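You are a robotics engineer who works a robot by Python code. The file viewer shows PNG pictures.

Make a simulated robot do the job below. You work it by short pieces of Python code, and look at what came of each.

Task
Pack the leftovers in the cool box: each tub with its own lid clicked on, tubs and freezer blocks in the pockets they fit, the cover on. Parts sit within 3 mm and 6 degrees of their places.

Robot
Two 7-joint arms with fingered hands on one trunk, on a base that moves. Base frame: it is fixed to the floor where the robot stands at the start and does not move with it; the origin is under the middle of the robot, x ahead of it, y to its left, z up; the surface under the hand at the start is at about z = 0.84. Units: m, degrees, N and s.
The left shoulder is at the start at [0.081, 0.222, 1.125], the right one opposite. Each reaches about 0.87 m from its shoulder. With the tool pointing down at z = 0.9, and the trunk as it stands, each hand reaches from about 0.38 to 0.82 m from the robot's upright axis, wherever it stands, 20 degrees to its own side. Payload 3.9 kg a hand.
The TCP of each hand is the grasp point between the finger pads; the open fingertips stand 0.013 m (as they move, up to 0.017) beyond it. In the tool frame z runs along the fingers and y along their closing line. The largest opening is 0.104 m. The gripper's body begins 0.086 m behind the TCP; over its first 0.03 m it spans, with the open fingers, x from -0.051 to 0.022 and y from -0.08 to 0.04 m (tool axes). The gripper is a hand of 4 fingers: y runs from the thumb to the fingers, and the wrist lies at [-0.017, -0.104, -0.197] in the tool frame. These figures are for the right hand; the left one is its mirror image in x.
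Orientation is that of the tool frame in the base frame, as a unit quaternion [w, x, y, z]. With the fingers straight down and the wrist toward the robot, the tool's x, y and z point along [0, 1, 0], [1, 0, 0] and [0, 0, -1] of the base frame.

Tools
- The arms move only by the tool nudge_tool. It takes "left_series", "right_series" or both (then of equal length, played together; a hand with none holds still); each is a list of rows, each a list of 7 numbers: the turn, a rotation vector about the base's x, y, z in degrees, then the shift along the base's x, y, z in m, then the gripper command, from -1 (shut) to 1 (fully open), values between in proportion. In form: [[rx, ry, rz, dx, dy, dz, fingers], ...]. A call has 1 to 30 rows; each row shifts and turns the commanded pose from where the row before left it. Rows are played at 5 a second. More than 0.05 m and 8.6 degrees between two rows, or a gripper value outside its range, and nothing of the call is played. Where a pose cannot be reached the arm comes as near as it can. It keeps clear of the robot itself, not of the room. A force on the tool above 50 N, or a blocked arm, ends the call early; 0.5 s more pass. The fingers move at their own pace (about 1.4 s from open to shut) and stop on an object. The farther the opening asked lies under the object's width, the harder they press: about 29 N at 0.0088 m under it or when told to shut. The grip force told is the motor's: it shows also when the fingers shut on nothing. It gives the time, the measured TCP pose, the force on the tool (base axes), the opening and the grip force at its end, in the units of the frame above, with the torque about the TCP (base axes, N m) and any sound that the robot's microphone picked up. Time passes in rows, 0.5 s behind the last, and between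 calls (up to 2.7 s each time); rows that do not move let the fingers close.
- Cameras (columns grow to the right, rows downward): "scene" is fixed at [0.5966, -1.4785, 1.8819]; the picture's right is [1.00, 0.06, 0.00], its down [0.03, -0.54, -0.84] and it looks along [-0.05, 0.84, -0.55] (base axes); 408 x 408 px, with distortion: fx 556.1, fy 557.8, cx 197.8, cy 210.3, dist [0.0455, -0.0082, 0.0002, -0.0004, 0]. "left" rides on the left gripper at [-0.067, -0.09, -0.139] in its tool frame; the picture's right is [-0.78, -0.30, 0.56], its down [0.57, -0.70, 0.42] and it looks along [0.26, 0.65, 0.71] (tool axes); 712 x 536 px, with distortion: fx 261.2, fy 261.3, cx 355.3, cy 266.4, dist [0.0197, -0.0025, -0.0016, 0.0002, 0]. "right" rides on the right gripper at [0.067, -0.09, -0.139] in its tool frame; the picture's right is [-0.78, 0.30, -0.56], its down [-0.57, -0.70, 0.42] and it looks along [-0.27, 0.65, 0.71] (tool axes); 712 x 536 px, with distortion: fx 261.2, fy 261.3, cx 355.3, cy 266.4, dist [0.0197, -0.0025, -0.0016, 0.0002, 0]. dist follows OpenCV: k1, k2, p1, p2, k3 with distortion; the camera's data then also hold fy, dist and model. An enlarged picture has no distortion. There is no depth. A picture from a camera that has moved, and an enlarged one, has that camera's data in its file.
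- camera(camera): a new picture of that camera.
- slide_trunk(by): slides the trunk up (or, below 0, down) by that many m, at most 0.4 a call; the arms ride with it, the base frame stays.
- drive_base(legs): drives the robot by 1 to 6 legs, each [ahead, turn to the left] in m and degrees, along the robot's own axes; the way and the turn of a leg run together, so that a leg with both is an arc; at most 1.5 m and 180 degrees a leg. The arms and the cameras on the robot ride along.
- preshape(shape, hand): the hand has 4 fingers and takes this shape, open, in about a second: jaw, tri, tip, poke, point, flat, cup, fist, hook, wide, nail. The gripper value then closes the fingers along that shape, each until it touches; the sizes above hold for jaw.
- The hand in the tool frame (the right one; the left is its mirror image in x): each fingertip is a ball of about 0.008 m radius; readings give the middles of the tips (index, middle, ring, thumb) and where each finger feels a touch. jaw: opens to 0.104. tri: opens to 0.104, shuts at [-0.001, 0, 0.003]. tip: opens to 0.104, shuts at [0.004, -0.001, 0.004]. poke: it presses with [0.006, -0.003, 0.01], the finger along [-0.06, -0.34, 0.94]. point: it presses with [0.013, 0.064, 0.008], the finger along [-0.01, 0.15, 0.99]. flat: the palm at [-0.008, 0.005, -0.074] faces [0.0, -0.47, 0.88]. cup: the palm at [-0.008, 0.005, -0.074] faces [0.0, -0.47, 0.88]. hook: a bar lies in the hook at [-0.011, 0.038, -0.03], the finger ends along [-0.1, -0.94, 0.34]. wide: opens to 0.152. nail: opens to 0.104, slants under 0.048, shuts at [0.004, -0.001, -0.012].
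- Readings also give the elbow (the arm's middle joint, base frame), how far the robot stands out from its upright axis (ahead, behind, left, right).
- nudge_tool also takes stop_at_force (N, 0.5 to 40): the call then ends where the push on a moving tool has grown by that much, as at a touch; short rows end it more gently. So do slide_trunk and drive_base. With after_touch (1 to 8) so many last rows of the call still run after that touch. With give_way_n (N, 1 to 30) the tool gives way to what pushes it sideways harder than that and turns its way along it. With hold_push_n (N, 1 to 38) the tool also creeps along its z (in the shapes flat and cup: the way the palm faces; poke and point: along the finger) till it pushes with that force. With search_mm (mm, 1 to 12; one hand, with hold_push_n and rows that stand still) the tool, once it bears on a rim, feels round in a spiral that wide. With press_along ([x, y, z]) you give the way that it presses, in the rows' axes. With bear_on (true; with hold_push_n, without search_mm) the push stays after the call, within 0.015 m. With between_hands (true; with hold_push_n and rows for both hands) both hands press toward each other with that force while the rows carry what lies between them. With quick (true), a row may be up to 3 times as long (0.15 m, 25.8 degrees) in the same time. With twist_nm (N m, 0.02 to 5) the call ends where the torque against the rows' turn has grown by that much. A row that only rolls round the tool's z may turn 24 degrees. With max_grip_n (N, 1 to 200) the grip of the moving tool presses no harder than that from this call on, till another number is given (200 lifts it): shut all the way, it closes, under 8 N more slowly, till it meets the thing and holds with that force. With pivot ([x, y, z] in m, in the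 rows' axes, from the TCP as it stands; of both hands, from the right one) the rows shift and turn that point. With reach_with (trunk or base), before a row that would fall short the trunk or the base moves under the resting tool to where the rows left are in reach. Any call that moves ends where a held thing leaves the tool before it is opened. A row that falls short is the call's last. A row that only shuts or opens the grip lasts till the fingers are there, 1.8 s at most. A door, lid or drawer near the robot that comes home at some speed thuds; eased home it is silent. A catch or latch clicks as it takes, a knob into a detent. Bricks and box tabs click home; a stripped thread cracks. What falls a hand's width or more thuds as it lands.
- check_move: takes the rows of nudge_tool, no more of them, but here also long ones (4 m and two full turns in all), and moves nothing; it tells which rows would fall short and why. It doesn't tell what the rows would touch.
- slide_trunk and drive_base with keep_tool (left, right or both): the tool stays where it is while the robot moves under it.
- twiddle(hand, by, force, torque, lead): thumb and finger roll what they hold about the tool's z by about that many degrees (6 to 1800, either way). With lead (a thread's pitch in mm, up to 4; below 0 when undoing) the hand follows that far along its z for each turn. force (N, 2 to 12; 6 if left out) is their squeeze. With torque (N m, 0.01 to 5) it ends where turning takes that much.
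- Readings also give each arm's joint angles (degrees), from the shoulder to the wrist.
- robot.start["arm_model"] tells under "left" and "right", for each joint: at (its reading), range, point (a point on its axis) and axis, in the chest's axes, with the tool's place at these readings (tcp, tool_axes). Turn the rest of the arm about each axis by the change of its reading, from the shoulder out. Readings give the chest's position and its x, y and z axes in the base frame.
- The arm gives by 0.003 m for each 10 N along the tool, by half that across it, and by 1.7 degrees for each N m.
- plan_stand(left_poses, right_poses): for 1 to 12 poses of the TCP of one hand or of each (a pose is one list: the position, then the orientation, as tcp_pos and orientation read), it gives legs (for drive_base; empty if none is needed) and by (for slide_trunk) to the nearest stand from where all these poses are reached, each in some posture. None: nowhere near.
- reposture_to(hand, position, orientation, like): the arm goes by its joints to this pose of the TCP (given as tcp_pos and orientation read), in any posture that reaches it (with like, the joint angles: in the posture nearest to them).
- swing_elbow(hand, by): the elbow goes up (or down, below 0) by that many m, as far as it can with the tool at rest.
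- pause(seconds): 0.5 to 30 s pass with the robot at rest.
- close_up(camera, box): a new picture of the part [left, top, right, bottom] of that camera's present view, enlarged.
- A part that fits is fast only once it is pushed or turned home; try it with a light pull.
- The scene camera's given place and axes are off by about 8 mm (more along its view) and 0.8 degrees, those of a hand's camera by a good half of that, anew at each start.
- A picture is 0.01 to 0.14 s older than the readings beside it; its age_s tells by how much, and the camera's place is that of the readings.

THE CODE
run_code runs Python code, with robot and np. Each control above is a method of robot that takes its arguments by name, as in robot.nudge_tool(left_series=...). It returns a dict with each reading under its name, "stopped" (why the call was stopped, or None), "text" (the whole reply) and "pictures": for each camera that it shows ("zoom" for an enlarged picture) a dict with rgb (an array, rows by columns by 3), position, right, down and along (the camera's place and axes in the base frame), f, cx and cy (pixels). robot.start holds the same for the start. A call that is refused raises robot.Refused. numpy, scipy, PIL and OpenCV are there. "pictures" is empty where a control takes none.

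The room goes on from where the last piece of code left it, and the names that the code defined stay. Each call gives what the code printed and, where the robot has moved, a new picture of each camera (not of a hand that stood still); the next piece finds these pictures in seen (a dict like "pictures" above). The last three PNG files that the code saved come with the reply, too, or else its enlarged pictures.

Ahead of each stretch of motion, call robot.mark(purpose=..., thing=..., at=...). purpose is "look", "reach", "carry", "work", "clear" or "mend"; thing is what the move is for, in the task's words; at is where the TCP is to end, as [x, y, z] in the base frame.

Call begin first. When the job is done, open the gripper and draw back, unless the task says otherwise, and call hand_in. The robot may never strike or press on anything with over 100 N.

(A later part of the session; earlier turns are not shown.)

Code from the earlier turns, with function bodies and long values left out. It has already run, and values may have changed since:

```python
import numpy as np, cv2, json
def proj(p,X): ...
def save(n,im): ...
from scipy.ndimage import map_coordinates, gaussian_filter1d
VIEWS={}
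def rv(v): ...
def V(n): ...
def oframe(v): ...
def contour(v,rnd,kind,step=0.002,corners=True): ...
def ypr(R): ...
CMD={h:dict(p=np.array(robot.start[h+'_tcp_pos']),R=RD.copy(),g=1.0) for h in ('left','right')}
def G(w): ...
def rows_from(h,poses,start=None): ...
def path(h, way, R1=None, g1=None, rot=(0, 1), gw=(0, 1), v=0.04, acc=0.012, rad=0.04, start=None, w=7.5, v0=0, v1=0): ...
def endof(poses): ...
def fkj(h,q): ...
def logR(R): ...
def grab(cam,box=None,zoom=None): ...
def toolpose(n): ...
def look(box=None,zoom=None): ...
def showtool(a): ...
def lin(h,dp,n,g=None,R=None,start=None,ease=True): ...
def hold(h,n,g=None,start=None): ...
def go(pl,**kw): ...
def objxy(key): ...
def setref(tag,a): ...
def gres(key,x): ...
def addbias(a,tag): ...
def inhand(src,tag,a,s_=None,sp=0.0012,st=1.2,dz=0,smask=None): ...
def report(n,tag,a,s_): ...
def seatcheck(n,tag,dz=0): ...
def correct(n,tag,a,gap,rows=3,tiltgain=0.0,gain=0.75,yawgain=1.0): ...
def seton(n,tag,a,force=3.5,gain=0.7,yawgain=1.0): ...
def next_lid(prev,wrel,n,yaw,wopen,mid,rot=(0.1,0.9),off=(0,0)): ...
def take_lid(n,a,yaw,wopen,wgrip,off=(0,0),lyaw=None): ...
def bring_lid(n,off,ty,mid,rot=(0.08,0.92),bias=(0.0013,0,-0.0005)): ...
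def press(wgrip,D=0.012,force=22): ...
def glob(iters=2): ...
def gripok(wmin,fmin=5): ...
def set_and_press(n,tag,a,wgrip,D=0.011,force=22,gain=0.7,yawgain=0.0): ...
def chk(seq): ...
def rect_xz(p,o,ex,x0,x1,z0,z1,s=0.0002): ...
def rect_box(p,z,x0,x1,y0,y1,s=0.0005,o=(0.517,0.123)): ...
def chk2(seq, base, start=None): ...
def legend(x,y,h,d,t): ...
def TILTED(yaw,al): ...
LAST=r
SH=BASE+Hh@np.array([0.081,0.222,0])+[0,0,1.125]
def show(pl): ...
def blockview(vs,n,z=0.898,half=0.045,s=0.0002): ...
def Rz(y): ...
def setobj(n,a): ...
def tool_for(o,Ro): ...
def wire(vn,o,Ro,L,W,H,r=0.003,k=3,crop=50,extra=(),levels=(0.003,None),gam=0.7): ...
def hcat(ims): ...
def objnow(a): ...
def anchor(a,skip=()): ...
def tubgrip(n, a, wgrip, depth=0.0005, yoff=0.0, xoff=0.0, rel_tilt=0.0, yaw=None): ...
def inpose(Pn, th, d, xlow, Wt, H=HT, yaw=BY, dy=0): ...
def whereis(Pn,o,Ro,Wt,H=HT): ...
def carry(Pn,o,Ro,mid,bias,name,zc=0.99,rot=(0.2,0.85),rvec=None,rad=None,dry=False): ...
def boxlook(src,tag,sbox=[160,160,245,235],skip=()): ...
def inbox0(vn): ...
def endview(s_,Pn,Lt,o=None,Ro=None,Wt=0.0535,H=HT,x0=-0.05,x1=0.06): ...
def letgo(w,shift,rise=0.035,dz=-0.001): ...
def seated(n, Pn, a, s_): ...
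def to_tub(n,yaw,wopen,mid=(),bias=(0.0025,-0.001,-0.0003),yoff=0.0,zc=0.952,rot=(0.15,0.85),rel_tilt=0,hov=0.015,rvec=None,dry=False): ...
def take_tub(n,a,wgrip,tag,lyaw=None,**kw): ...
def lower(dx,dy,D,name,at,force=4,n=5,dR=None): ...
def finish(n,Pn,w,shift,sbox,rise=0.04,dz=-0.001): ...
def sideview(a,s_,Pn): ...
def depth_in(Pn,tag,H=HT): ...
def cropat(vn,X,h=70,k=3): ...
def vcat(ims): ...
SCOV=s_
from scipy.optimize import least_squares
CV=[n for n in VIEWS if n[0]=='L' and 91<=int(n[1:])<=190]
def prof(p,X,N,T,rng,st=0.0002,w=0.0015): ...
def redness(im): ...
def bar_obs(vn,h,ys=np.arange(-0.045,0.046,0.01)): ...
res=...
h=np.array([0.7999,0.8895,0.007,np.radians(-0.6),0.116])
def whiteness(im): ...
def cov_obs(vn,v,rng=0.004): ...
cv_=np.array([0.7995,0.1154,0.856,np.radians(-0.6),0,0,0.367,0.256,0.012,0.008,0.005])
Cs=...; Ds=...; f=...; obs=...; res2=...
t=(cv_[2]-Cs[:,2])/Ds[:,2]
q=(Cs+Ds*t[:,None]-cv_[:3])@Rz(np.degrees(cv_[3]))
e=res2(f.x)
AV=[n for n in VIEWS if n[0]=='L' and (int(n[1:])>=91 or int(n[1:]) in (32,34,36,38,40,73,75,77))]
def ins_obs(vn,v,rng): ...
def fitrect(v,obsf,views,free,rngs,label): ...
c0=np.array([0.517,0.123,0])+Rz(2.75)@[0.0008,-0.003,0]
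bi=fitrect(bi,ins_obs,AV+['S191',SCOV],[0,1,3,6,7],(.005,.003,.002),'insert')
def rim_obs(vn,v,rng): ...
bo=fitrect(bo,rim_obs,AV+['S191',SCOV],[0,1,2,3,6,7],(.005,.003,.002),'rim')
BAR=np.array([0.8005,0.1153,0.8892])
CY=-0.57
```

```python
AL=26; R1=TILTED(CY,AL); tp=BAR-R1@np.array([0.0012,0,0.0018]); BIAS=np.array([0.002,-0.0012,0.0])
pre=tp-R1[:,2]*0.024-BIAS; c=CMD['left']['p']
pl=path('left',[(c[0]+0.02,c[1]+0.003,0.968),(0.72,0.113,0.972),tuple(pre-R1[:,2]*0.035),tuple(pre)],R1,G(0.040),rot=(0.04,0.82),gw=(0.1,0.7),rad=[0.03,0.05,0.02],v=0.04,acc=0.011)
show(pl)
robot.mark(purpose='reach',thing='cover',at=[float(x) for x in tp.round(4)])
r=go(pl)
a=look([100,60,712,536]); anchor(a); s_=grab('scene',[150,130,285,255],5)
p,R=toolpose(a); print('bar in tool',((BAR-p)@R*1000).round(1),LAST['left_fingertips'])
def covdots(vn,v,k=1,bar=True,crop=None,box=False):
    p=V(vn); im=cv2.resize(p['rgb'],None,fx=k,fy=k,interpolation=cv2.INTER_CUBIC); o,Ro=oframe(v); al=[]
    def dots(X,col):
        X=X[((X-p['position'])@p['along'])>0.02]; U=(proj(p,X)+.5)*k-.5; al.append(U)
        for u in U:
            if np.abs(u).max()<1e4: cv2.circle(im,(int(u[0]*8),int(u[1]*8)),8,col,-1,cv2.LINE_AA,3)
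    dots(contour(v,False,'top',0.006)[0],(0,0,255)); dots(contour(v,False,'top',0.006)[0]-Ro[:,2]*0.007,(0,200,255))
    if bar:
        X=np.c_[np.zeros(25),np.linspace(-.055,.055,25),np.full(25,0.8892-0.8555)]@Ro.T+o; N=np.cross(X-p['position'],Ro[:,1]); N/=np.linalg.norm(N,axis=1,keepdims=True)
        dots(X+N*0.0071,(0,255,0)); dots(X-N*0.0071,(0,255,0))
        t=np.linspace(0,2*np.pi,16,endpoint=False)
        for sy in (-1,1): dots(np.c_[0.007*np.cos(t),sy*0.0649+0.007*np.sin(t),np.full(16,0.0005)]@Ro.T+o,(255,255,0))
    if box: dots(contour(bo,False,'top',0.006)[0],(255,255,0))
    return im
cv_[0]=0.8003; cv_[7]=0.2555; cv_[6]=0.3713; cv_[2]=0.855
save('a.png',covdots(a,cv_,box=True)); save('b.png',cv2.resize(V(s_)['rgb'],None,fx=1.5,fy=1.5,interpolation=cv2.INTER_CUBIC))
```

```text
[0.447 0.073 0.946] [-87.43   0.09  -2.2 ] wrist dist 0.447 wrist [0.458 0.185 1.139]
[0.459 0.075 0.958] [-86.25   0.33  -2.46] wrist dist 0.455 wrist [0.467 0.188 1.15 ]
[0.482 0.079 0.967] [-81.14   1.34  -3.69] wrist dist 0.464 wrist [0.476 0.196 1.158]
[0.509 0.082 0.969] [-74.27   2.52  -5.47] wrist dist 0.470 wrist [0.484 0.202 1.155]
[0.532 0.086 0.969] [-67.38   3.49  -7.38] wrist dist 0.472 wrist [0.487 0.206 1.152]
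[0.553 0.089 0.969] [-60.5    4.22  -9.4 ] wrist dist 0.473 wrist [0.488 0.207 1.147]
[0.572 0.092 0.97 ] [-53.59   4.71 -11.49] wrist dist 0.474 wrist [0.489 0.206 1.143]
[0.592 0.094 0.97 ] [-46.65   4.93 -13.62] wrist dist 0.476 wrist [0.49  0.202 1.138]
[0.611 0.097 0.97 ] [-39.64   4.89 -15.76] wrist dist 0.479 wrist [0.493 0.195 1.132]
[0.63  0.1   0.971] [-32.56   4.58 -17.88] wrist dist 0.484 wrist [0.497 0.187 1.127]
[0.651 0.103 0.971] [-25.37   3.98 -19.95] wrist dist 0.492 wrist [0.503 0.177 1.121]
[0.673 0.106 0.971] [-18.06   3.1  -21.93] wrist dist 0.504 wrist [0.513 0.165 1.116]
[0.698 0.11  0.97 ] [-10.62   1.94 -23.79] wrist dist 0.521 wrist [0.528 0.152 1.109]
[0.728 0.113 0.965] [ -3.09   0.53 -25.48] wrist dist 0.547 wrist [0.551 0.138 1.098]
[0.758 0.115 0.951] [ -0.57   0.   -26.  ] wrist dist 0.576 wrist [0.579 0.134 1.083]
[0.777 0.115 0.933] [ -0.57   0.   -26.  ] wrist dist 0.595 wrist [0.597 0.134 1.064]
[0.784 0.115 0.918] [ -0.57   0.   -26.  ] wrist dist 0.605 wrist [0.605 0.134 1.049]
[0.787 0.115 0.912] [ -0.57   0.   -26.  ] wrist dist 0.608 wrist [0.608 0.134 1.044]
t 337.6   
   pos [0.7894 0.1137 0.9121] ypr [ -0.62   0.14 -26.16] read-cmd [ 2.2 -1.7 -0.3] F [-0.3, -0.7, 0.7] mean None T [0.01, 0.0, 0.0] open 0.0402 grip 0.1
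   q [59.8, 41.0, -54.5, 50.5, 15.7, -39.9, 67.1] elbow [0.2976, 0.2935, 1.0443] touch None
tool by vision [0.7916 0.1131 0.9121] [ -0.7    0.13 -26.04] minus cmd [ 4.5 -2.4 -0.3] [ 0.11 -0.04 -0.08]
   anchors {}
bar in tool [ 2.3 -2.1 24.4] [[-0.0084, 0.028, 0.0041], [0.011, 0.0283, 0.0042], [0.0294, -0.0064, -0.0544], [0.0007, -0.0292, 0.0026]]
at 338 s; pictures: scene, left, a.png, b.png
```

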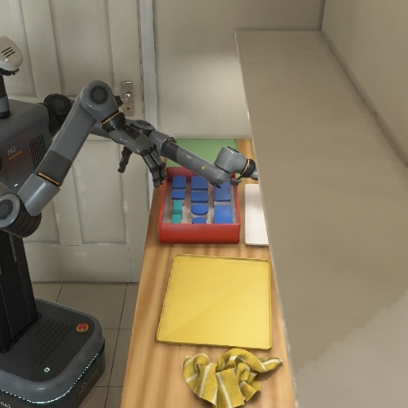

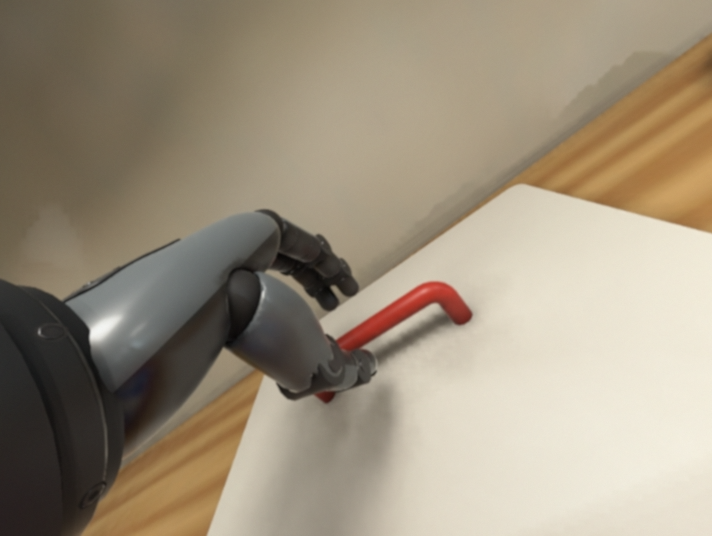

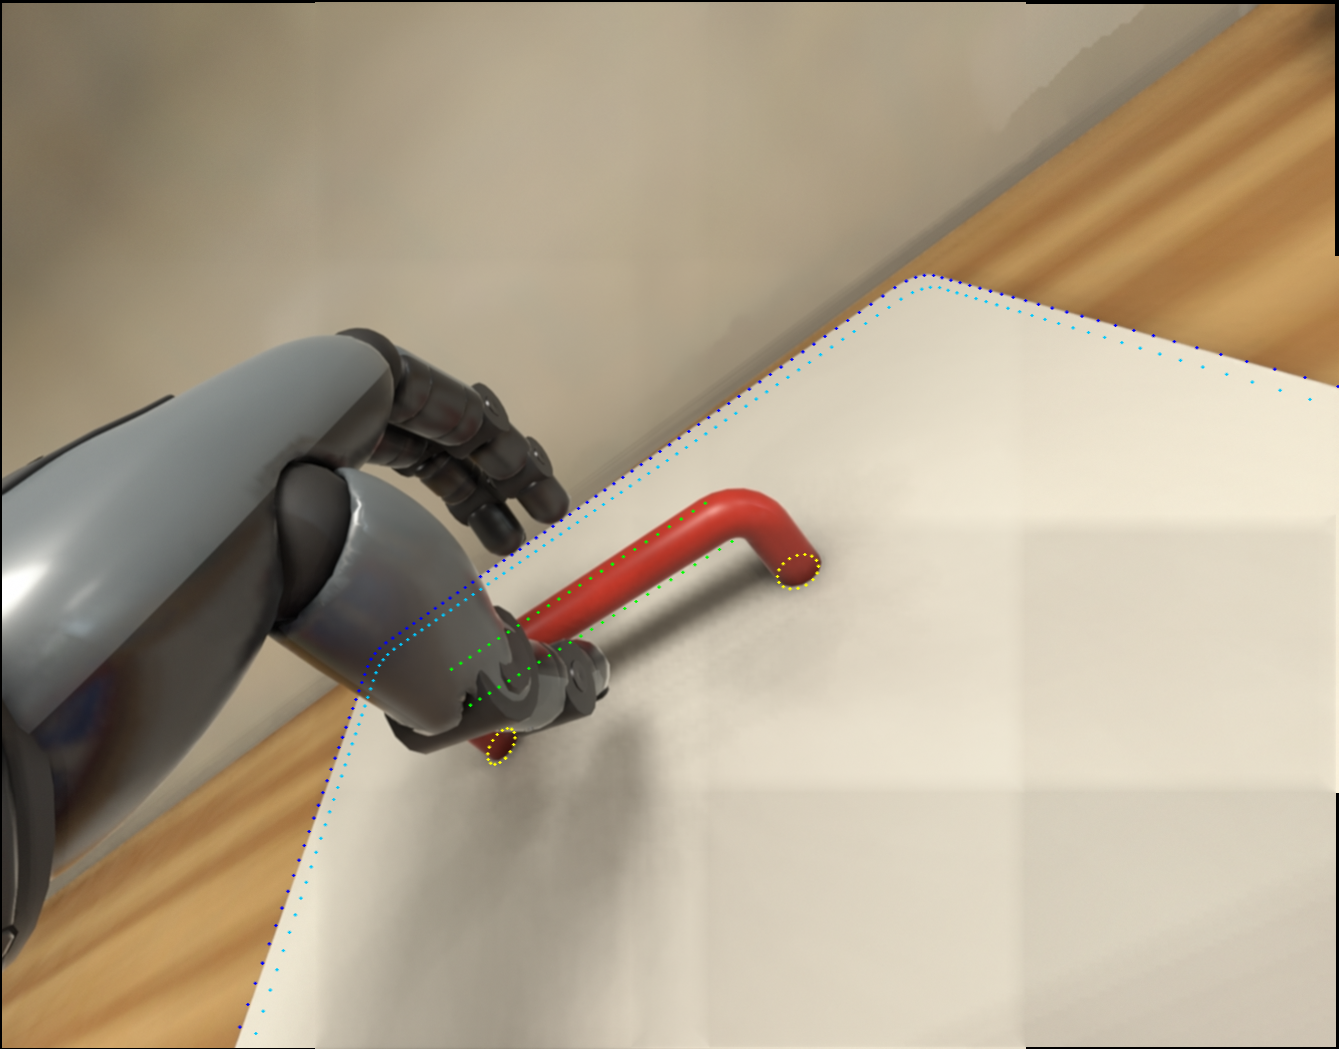

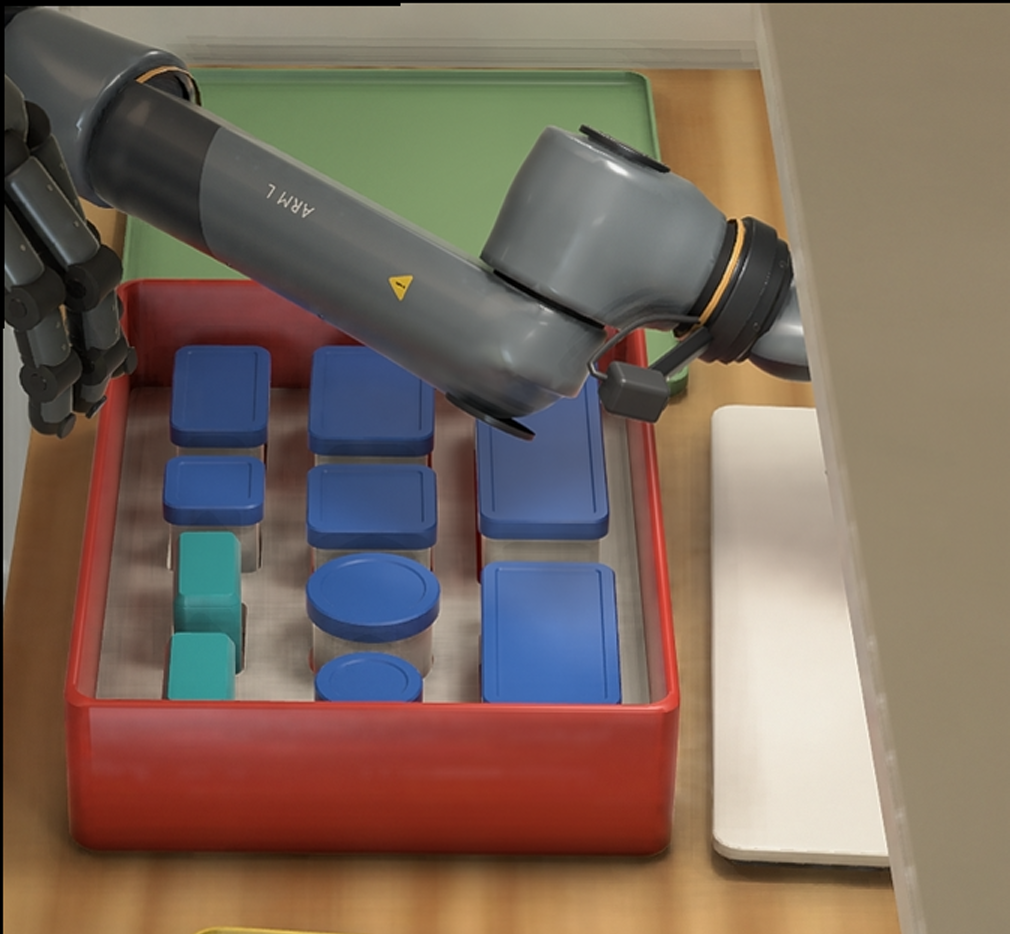

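```python
save('a.png',rect_xz(V(s_),[0.6,0.134,0],[1,0,0],-0.09,0.11,0.89,1.10,s=0.00025))
def red_obs(vn,X,N,T,rng):
    p=V(vn); C=p['position']; s,im,ok=prof(p,X,N,T,rng+0.002,st=0.0001,w=0.0007); ch=redness(im); g=-gaussian_filter1d(ch,3,axis=1,order=1); g[:,np.abs(s)>rng]=-1e9; i=g.argmax(1); k=np.arange(len(X))
    lo=np.clip(i-15,0,None); hi=np.clip(i+15,0,len(s)-1)
    good=ok&(ch[k,lo]>0.33)&(ch[k,hi]<0.1)&(im[k,hi,1]>120)&(np.abs(s[i])<rng-0.0003); out=[]
    for j in np.where(good)[0]:
        gr=im[j,:,1]; m=(gr[lo[j]]+gr[hi[j]])/2; kk=lo[j]+np.argmax(gr[lo[j]:hi[j]+1]>m); q=X[j]+N[j]*s[kk]; out.append((q-C)/np.linalg.norm(q-C))
    return out
HZ=0.8892-0.855; FY=0.0649
def tubes(v):
    o,Ro=oframe(v)
    return [(o+Ro[:,2]*HZ,Ro[:,1],np.arange(-0.048,0.049,0.004)),(o-Ro[:,1]*FY,Ro[:,2],np.arange(0.003,0.019,0.002)),(o+Ro[:,1]*FY,Ro[:,2],np.arange(0.003,0.019,0.002))]
def fitcover(v,views,free=(0,1,2,3,4,5),rngs=(.004,.002,.0015),sp=0.003,sr=0.5,label='cover',bot=False):
    v0=v.copy(); v=v.copy(); free=list(free); sg=np.array([sp]*3+[np.radians(sr)]*3)
    for rng in rngs:
        obs=sum([cov_obs(n,v,rng) for n in views],[]); Cs=np.array([o[0] for o in obs]); Ds=np.array([o[1] for o in obs]); TB=[]
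        for n in views:
            C=V(n)['position']
            for ti,(A,T0,ts) in enumerate(tubes(v)):
                X=A+ts[:,None]*T0; T=np.tile(T0,(len(ts),1)); N=np.cross(X-C,T); N/=np.linalg.norm(N,axis=1,keepdims=True)
                for s in (1,-1): TB+=[(ti,s,C,d) for d in red_obs(n,X+N*s*0.0071,N*s,T,rng)]
        def rs(z,full=False):
            u=v.copy(); u[free]=z; o,R=oframe(u); c=(Cs-o)@R; d=Ds@R; t=-c[:,2]/d[:,2]; q=c+d*t[:,None]
            ex=np.abs(q[:,0])-u[7]/2; ey=np.abs(q[:,1])-u[6]/2
            e=np.maximum(ex,ey)*1000*np.where(ex>ey,np.abs(d[:,2])/np.hypot(d[:,2],d[:,0]),np.abs(d[:,2])/np.hypot(d[:,2],d[:,1]))
            tb=tubes(u); e2=[]
            for ti,s,C,dd in TB:
                n_=np.cross(dd,tb[ti][1]); n_/=np.linalg.norm(n_); e2.append((s*((C-tb[ti][0])@n_)-0.0071)*1000)
            return (e,q,ex>ey,np.array(e2)) if full else np.r_[e,e2,0.6*(z-v0[free])/sg[free]]
        f=least_squares(rs,v[free],loss='soft_l1',f_scale=0.3,x_scale=sg[free]); v[free]=f.x
    e,q,isx,e2=rs(f.x,True); print(label,'xyz',v[:3].round(4),'yaw,tilt',np.degrees(v[3:6]).round(2),'mad',np.median(np.abs(e)).round(2))
    print('   ',{nm:(int(m.sum()),round(float(np.median(e[m])),2)) for nm,m in (('far',isx&(q[:,0]>0)),('near',isx&(q[:,0]<0)),('left',~isx&(q[:,1]>0)),('right',~isx&(q[:,1]<0))) if m.any()},
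          {k:(len(m),round(float(np.median(e2[m])),2)) for k in {t[:2] for t in TB} for m in [[j for j,t in enumerate(TB) if t[:2]==k]]})
    return v
v1=fitcover(cv_,[a],free=(0,1,2,3))
o,Ro=oframe(v1); print('bar in tool',((o+Ro[:,2]*HZ-p)@R*1000).round(1),'yaw vs tool',np.degrees(v1[3])-ypr(R)[0])
save('b.png',covdots(a,v1,k=2)[800:1700,800:1800])
```

```text
cover xyz [0.8025 0.1147 0.8544] yaw,tilt [-0.67  0.    0.  ] mad 0.05
    {'far': (39, -0.04), 'left': (23, -0.02), 'right': (24, -0.07)} {(0, 1): (18, 0.98), (2, -1): (4, 0.45), (1, 1): (8, 0.79), (1, -1): (2, 0.35), (0, -1): (14, 0.3)}
bar in tool [ 1.8 -0.5 25.8] yaw vs tool 0.031483109193045644
at 338 s; pictures: a.png, b.png
```

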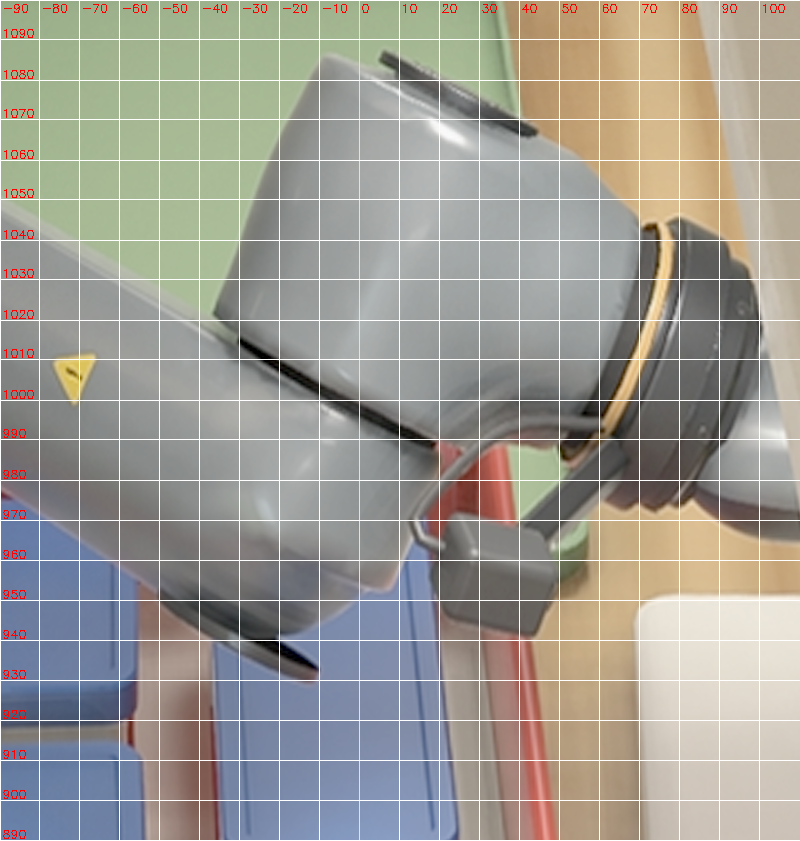

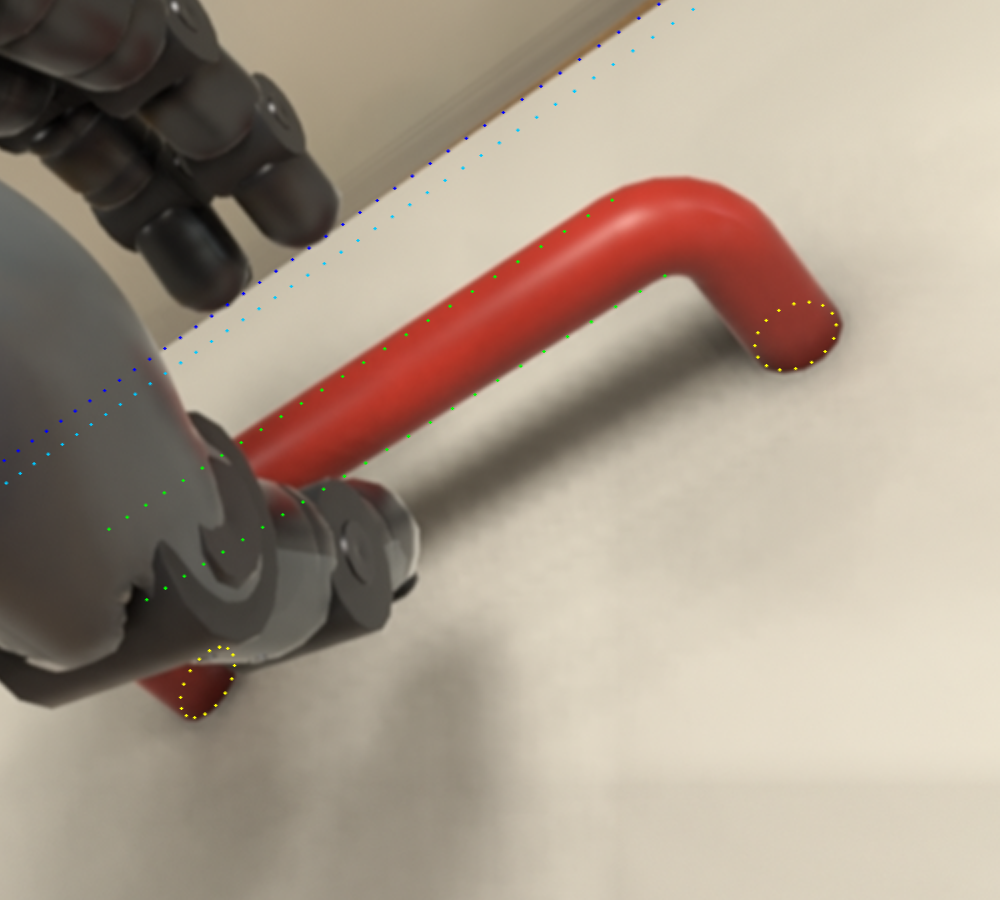

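```python
AM=robot.start['arm_model']['left']
AM=robot.start['arm_model']
chest=np.array(LAST['chest position']); Hc=np.array(LAST['chest axes']).T
def links(q):
    p,Rq,A,Pt=fkj('left',np.array(q,float)); return chest+Hc@p,A@Hc.T,Pt@Hc.T+chest
q=LAST['left_joint angles']; pt,A,Pt=links(q); print(pt.round(4),LAST['left_tcp_pos']); print(A.round(3)); print(Pt.round(3))
w=pt+R@[0.017,-0.104,-0.197]; print('wrist',w.round(3))
ps=V(s_); im=cv2.resize(ps['rgb'],None,fx=1.5,fy=1.5,interpolation=cv2.INTER_CUBIC)
u=A[5]*(-1 if A[5][2]>0 else 1); w0=Pt[5]+A[5]*((w-Pt[5])@A[5])
for d in np.arange(-0.04,0.131,0.01):
    x=(proj(ps,w0+u*d)+.5)*1.5; cv2.circle(im,tuple(x.astype(int)),3,(255,255,0),-1); cv2.putText(im,'%d'%round(d*1000),tuple(x.astype(int)+[5,4]),0,0.4,(255,255,0),1)
for j in (3,4,5,6):
    x=(proj(ps,Pt[j])+.5)*1.5; cv2.circle(im,tuple(x.astype(int)),4,(255,0,255),-1)
save('a.png',im[:600]); print('axis down',u.round(3),w0.round(3))
```

```text
[0.7894 0.1148 0.9129] [0.7894, 0.1137, 0.9121]
[[-0.325 -0.898 -0.296]
 [ 0.386 -0.412  0.826]
 [-0.921 -0.221  0.32 ]
 [-0.285 -0.178 -0.942]
 [-0.791  0.599  0.126]
 [-0.421 -0.383 -0.822]
 [-0.892  0.008  0.452]]
[[-0.016  0.199  1.125]
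 [ 0.024  0.255  1.135]
 [ 0.103  0.274  1.107]
 [ 0.298  0.291  1.045]
 [ 0.4    0.249  1.022]
 [ 0.609  0.133  1.043]
 [ 0.658  0.133  1.019]]
wrist [0.61  0.134 1.044]
axis down [-0.421 -0.383 -0.822] [0.61  0.134 1.044]
at 338 s; pictures: a.png
```

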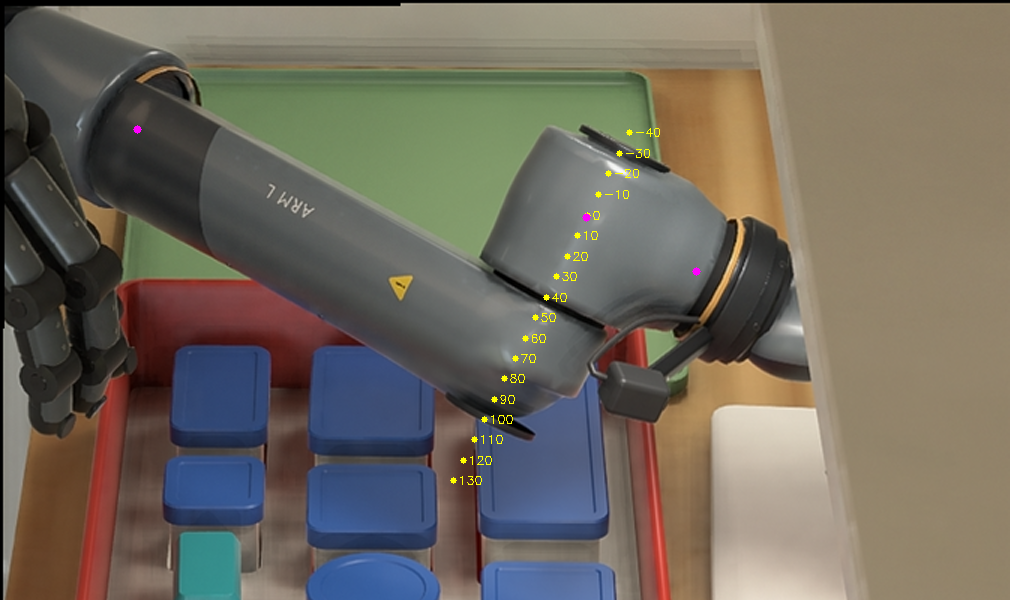

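```python
d=R@np.array([0.0005,-0.0002,0.0238])
pl=lin('left',d,4); pl+=hold('left',1,start=endof(pl)); pl+=hold('left',4,G(0.001),start=endof(pl))
robot.mark(purpose='reach',thing='cover',at=[0.7997,0.114,0.891])
r=go(pl); gripok(0.003); print(LAST['left_fingertips'])
b=look([100,60,712,536]); showtool(b); s_=grab('scene',[150,130,285,255],5)
v1=fitcover(v1,[b],free=(0,1,2,3,4,5),sr=0.1)
p,R=toolpose(b); o,Ro=oframe(v1); print('bar in tool',((o+Ro[:,2]*HZ-p)@R*1000).round(1),'yaw vs tool',np.degrees(v1[3])-ypr(R)[0])
save('a.png',covdots(b,v1,k=2)[500:1700,500:2000]); save('b.png',covdots(s_,cv_,k=1.5,bar=False,box=True))
```

```text
t 340.9   
   pos [0.8004 0.1149 0.8913] ypr [ -0.68   0.08 -26.23] read-cmd [ 2.9 -0.9  0.4] F [0.8, 0.6, 0.2] mean [0.26, -0.13, 0.13] T [-0.03, -0.04, 0.01] open 0.0091 grip 29.0
   q [60.8, 36.9, -55.6, 42.1, 14.5, -35.1, 67.8] elbow [0.2977, 0.2673, 1.0398] touch [[-0.0082, 0.0064, 0.004], [0.0109, 0.0076, 0.0027], None, [0.0006, -0.0093, 0.0013]]
grip ok
[[-0.0078, 0.0119, 0.0043], [0.0109, 0.0111, 0.0032], [0.03, -0.0073, -0.0602], [0.0001, -0.0146, 0.0017]]
tool by vision [0.8001 0.1138 0.8915] [ -0.63   0.05 -26.03] minus cmd [ 2.6 -2.1  0.5] [ 0.04 -0.03 -0.04]
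cover xyz [0.7994 0.1162 0.8553] yaw,tilt [-0.5  -0.02  0.01] mad 0.04
    {'far': (30, 0.03), 'left': (25, -0.03), 'right': (20, -0.07)} {(0, 1): (8, 1.19), (2, -1): (7, 0.28), (1, 1): (8, 0.67), (1, -1): (2, 0.51), (0, -1): (10, 0.09)}
bar in tool [ 2.5 -1.5  1.5] yaw vs tool 0.13498556419136637
at 341 s; pictures: scene, left, a.png, b.png
```

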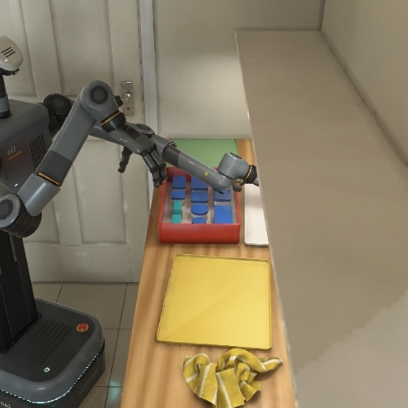

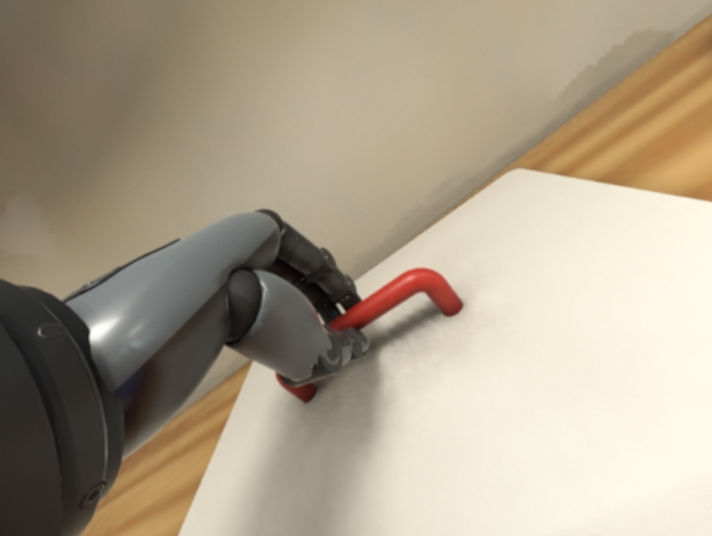

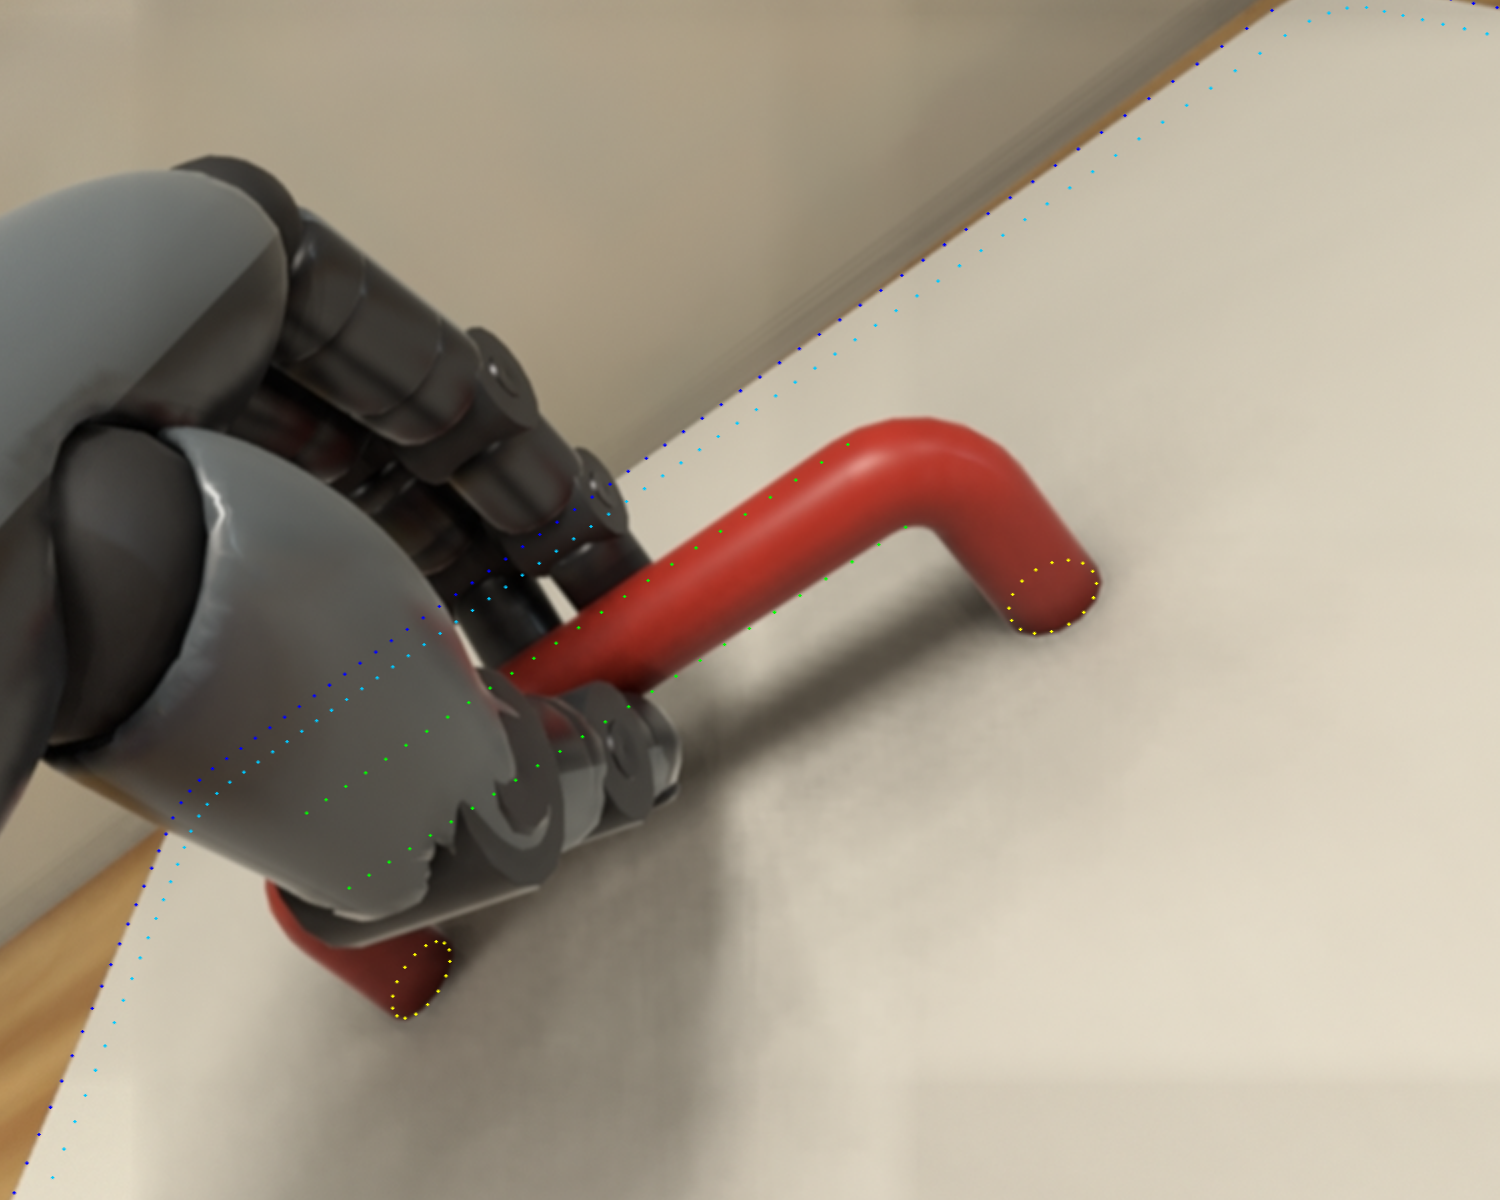

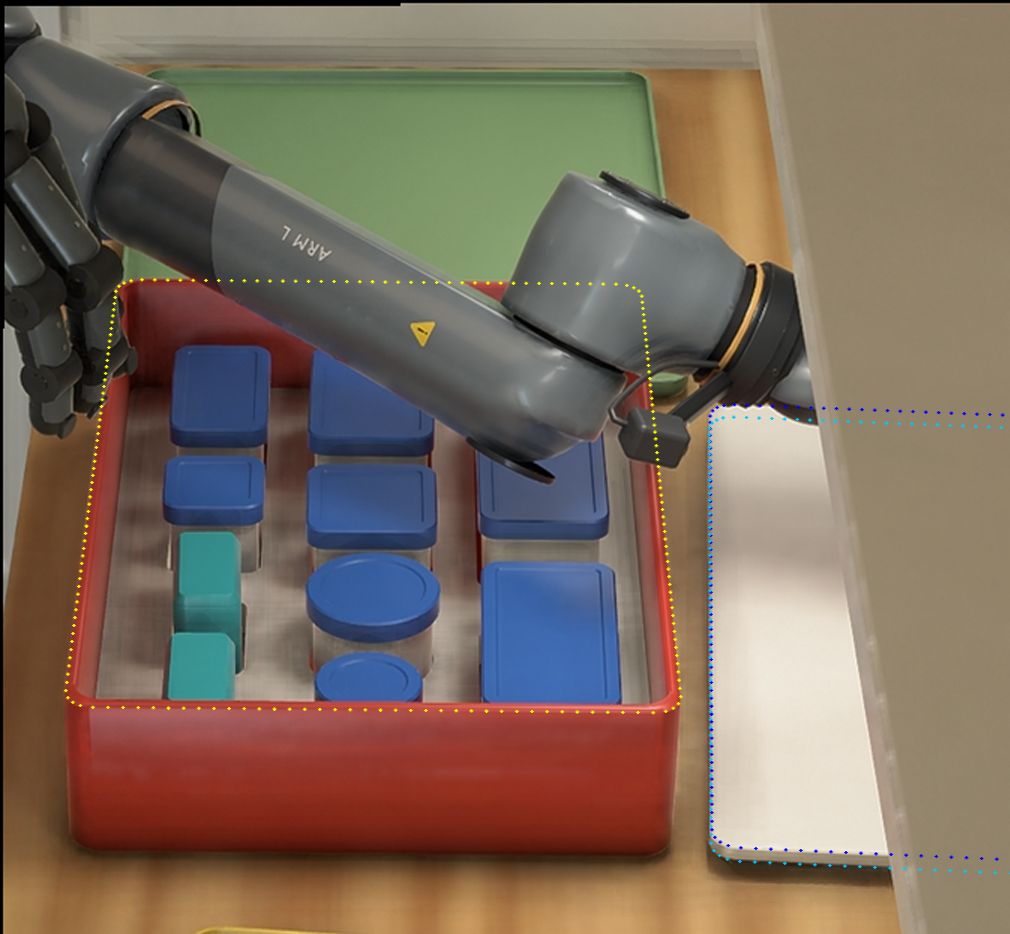

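```python
REFC=dict(off=(o-p)@R,Rrel=R.T@Ro)
def covpred(a):
    p,R=toolpose(a); o=p+R@REFC['off']; Ro=R@REFC['Rrel']; n_=Ro[:,2]; tv=np.cross([0,0,1],n_); Rz_=rv(tv).T@Ro
    v=cv_.copy(); v[:3]=o; v[3]=np.arctan2(Rz_[1,0],Rz_[0,0]); v[4:6]=tv[:2]; return v
def covrel(v,a):
    p,R=toolpose(a); o,Ro=oframe(v); print('   bar in tool',((o+Ro[:,2]*HZ-p)@R*1000).round(1),'turned in the hand (base axes)',np.degrees(logR(Ro@(R@REFC['Rrel']).T)).round(2))
robot.mark(purpose='carry',thing='cover',at=[0.519,0.119,0.96])
pl=lin('left',[0,0,0.02],5,ease=False); pl+=hold('left',2,start=endof(pl))
r=go(pl); gripok(0.003)
a=look([100,60,712,536]); showtool(a); s_=grab('scene',[225,160,285,255],6)
v=covpred(a); print('pred',v[:3].round(4),np.degrees(v[3:6]).round(2))
v2=fitcover(v,[a],rngs=(.008,.004,.002,.0015),sr=2); covrel(v2,a)
save('a.png',covdots(a,v2)); save('b.png',covdots(s_,v2,k=1.5,bar=False))
```

```text
t 343.0   
   pos [0.7993 0.1144 0.9099] ypr [-6.600e-01 -1.000e-02 -2.615e+01] read-cmd [ 1.8 -1.4 -1. ] F [-0.7, -0.9, -3.7] mean [0.02, -0.11, -3.17] T [-0.01, -0.02, -0.02] open 0.0088 grip 29.0
   q [62.1, 39.5, -56.9, 45.6, 17.6, -37.3, 66.8] elbow [0.3009, 0.2779, 1.0517] touch [[-0.0082, 0.0056, 0.0031], [0.0108, 0.0059, 0.0031], None, [0.0001, -0.0095, 0.0029]]
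grip ok
tool by vision [0.8008 0.1144 0.9115] [ -0.7    0.06 -26.11] minus cmd [ 3.3 -1.4  0.5] [ 0.05 -0.11 -0.1 ]
pred [0.8002 0.1169 0.8753] [-0.56 -0.01 -0.06]
cover xyz [0.7998 0.1171 0.8752] yaw,tilt [-0.25  0.55  0.27] mad 0.06
    {'far': (31, 0.04), 'left': (25, -0.02), 'right': (22, -0.06)} {(0, 1): (8, 1.21), (2, -1): (8, 0.2), (1, 1): (8, 0.55), (1, -1): (2, 0.68), (0, -1): (10, 0.08)}
   bar in tool [ 2.3 -1.7  1.5] turned in the hand (base axes) [0.57 0.33 0.31]
at 343 s; pictures: scene, left, a.png, b.png
```

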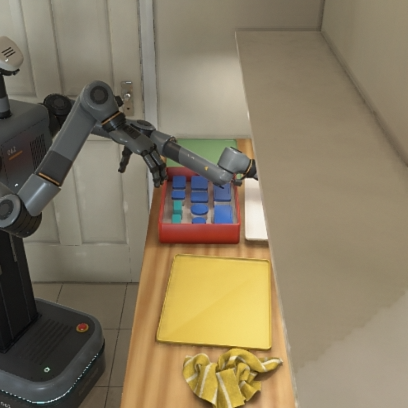

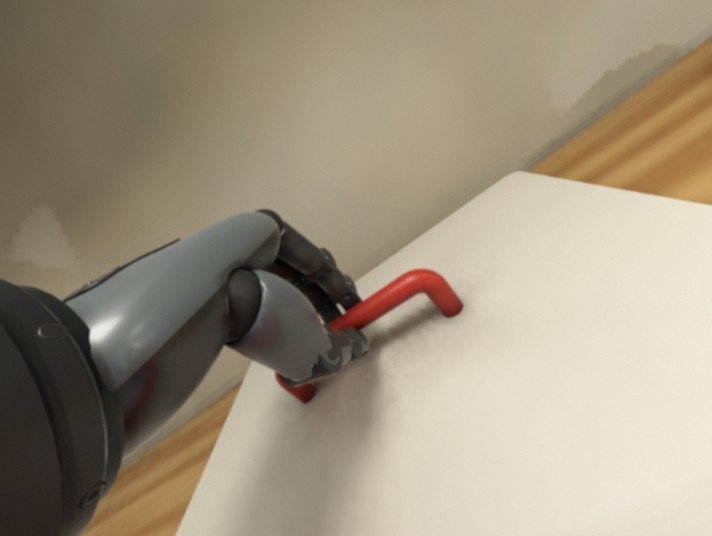

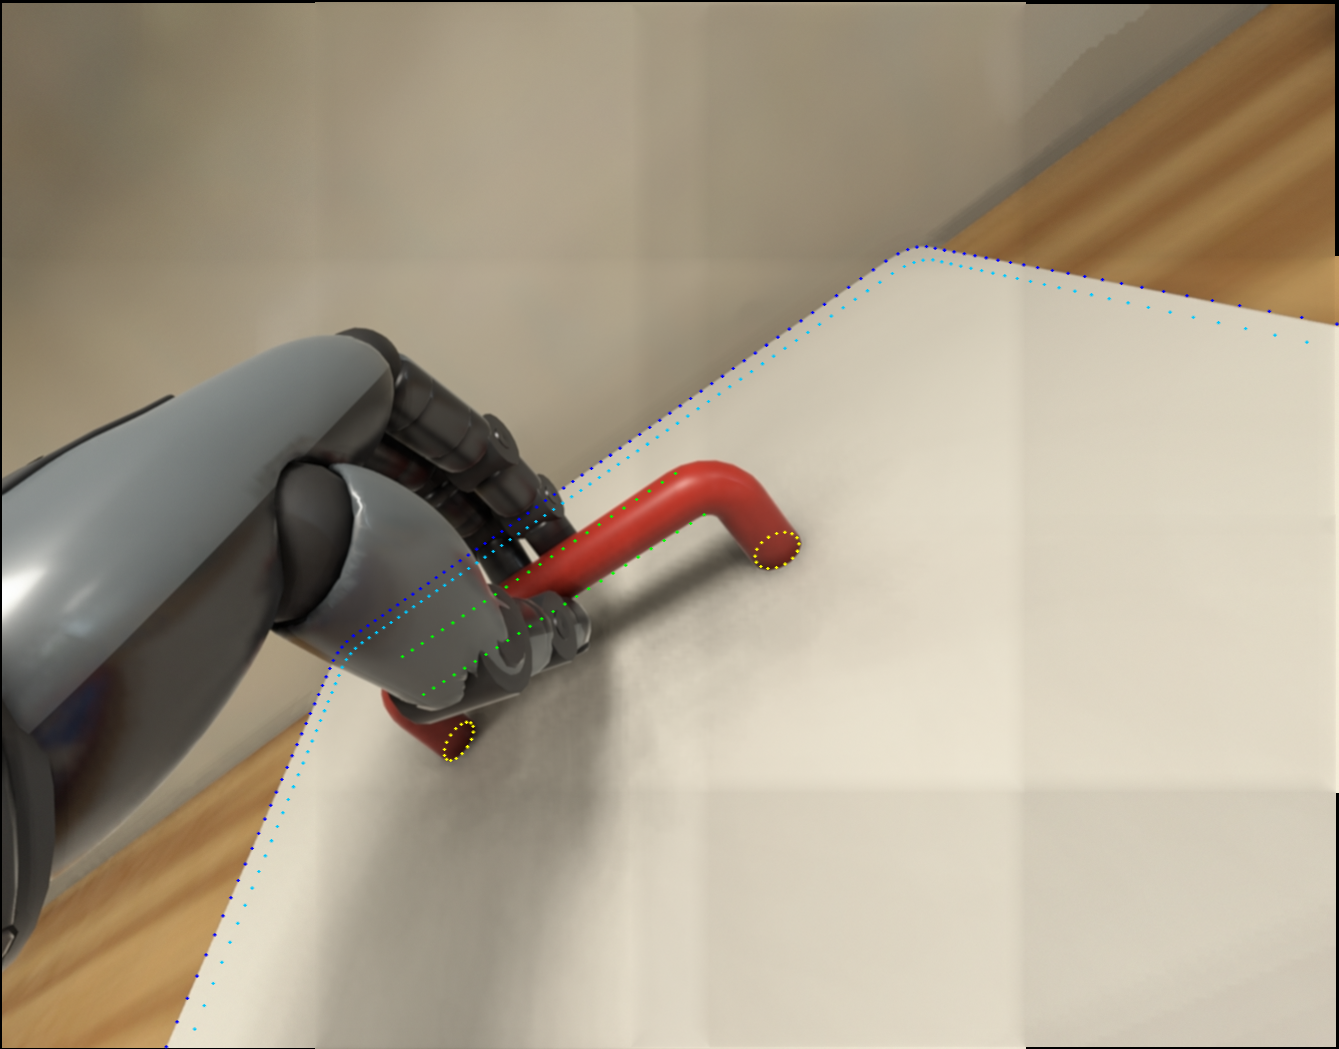

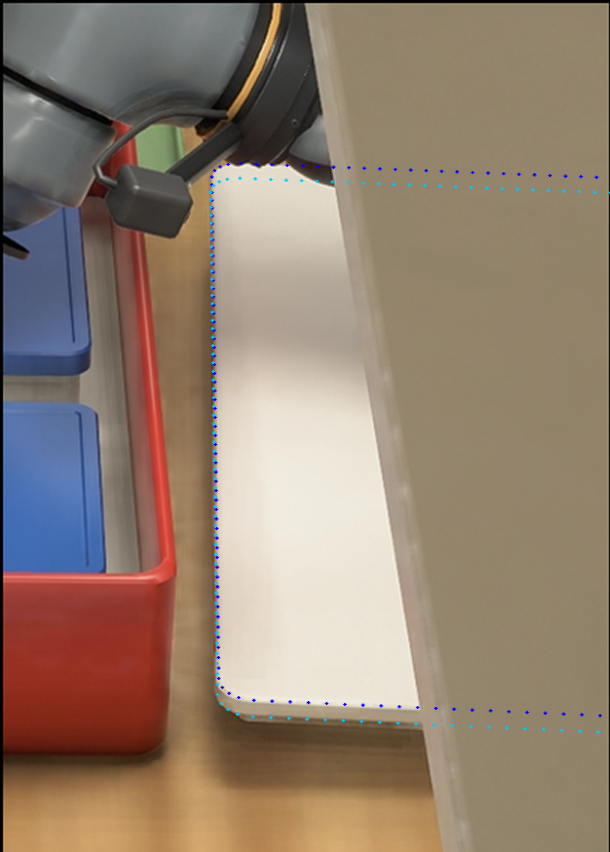

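```python
p,R=toolpose(a); o,Ro=oframe(v2); REFC=dict(off=(o-p)@R,Rrel=R.T@Ro)
BC=np.array([0.5190,0.1191,0.0]); BYAW=2.77; ZTOP=0.917+0.007   # the plate's top edge when it lies on the rim
Rt=Rz(BYAW)@REFC['Rrel'].T; tp=BC+[0,0,ZTOP+0.008+0.007]-Rt@REFC['off']; print(tp,ypr(Rt))
tgt=tp-np.array([0.002,-0.0014,0.0]); c=CMD['left']['p']
pl=path('left',[(c[0],c[1],0.993),(tgt[0],tgt[1],0.993),tuple(tgt)],Rt,rot=(0.25,0.9),rad=[0.03,0.03],v=0.032,acc=0.006)
show(pl)
r=go(pl); gripok(0.003)
a=look([100,60,712,536]); showtool(a); s_=grab('scene',[150,140,255,255],6)
v=covpred(a); print('pred',v[:3].round(4),np.degrees(v[3:6]).round(2))
v3=fitcover(v,[a],rngs=(.008,.004,.002,.0015),sr=2); covrel(v3,a)
save('a.png',covdots(a,v3)); save('b.png',covdots(s_,v3,k=1.6,bar=True,box=True))
```

```text
[0.51995151 0.11681306 0.97532901] [  2.59  -0.56 -26.38]
[0.797 0.116 0.915] [ -0.57   0.   -26.  ] wrist dist 0.617 wrist [0.618 0.135 1.046]
[0.797 0.116 0.924] [ -0.57   0.   -26.  ] wrist dist 0.616 wrist [0.618 0.135 1.056]
[0.797 0.116 0.94 ] [ -0.57   0.   -26.  ] wrist dist 0.615 wrist [0.618 0.135 1.071]
[0.797 0.116 0.96 ] [ -0.57   0.   -26.  ] wrist dist 0.613 wrist [0.618 0.135 1.091]
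[0.795 0.116 0.977] [ -0.57   0.   -26.  ] wrist dist 0.611 wrist [0.616 0.135 1.108]
[0.788 0.116 0.987] [ -0.57   0.   -26.  ] wrist dist 0.603 wrist [0.609 0.135 1.118]
[0.776 0.116 0.992] [ -0.55  -0.   -26.  ] wrist dist 0.591 wrist [0.596 0.135 1.124]
[0.757 0.116 0.993] [ -0.39  -0.03 -26.02] wrist dist 0.572 wrist [0.577 0.135 1.124]
[0.732 0.116 0.993] [ -0.1   -0.08 -26.06] wrist dist 0.548 wrist [0.552 0.134 1.124]
[0.702 0.117 0.993] [  0.34  -0.16 -26.11] wrist dist 0.519 wrist [0.522 0.133 1.124]
[0.67  0.117 0.993] [  0.85  -0.25 -26.18] wrist dist 0.489 wrist [0.49  0.132 1.124]
[0.639 0.117 0.993] [  1.38  -0.34 -26.24] wrist dist 0.459 wrist [0.458 0.131 1.124]
[0.608 0.117 0.993] [  1.87  -0.43 -26.3 ] wrist dist 0.429 wrist [0.427 0.13  1.123]
[0.578 0.118 0.993] [  2.27  -0.5  -26.35] wrist dist 0.400 wrist [0.397 0.129 1.123]
[0.554 0.118 0.993] [  2.52  -0.54 -26.37] wrist dist 0.377 wrist [0.372 0.129 1.123]
[0.535 0.118 0.992] [  2.59  -0.56 -26.38] wrist dist 0.360 wrist [0.354 0.129 1.122]
[0.523 0.118 0.987] [  2.59  -0.56 -26.38] wrist dist 0.349 wrist [0.341 0.129 1.117]
[0.518 0.118 0.979] [  2.59  -0.56 -26.38] wrist dist 0.345 wrist [0.337 0.129 1.109]
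[0.518 0.118 0.975] [  2.59  -0.56 -26.38] wrist dist 0.345 wrist [0.337 0.129 1.105]
t 347.3   
   pos [0.5189 0.1161 0.9756] ypr [  2.23  -0.27 -26.42] read-cmd [ 0.9 -2.1  0.3] F [-0.9, 0.6, -3.0] mean None T [0.02, -0.01, -0.03] open 0.0085 grip 29.0
   q [35.3, 70.8, -45.2, 128.4, 10.0, -82.9, 86.9] elbow [0.2238, 0.4551, 1.0605] touch [[-0.0077, 0.0053, 0.0034], [0.01, 0.0065, 0.0033], None, [-0.0005, -0.0096, 0.0028]]
grip ok
tool by vision [0.5197 0.116  0.9755] [  2.31  -0.35 -26.27] minus cmd [ 1.8 -2.2  0.2] [ 0.18  0.12 -0.19]
pred [0.5187 0.1184 0.9392] [2.58 0.18 0.12]
cover xyz [0.5194 0.1173 0.9389] yaw,tilt [ 3.94 -0.65 -0.35] mad 0.05
    {'far': (31, 0.03), 'left': (26, -0.04), 'right': (23, -0.08)} {(0, 1): (9, 1.13), (2, -1): (2, 1.04), (2, 1): (3, 0.09), (1, 1): (5, 0.24), (0, -1): (11, 0.25)}
   bar in tool [ 1.7 -1.5  1.9] turned in the hand (base axes) [-0.83 -0.47  1.35]
at 347 s; pictures: scene, left, a.png, b.png
```

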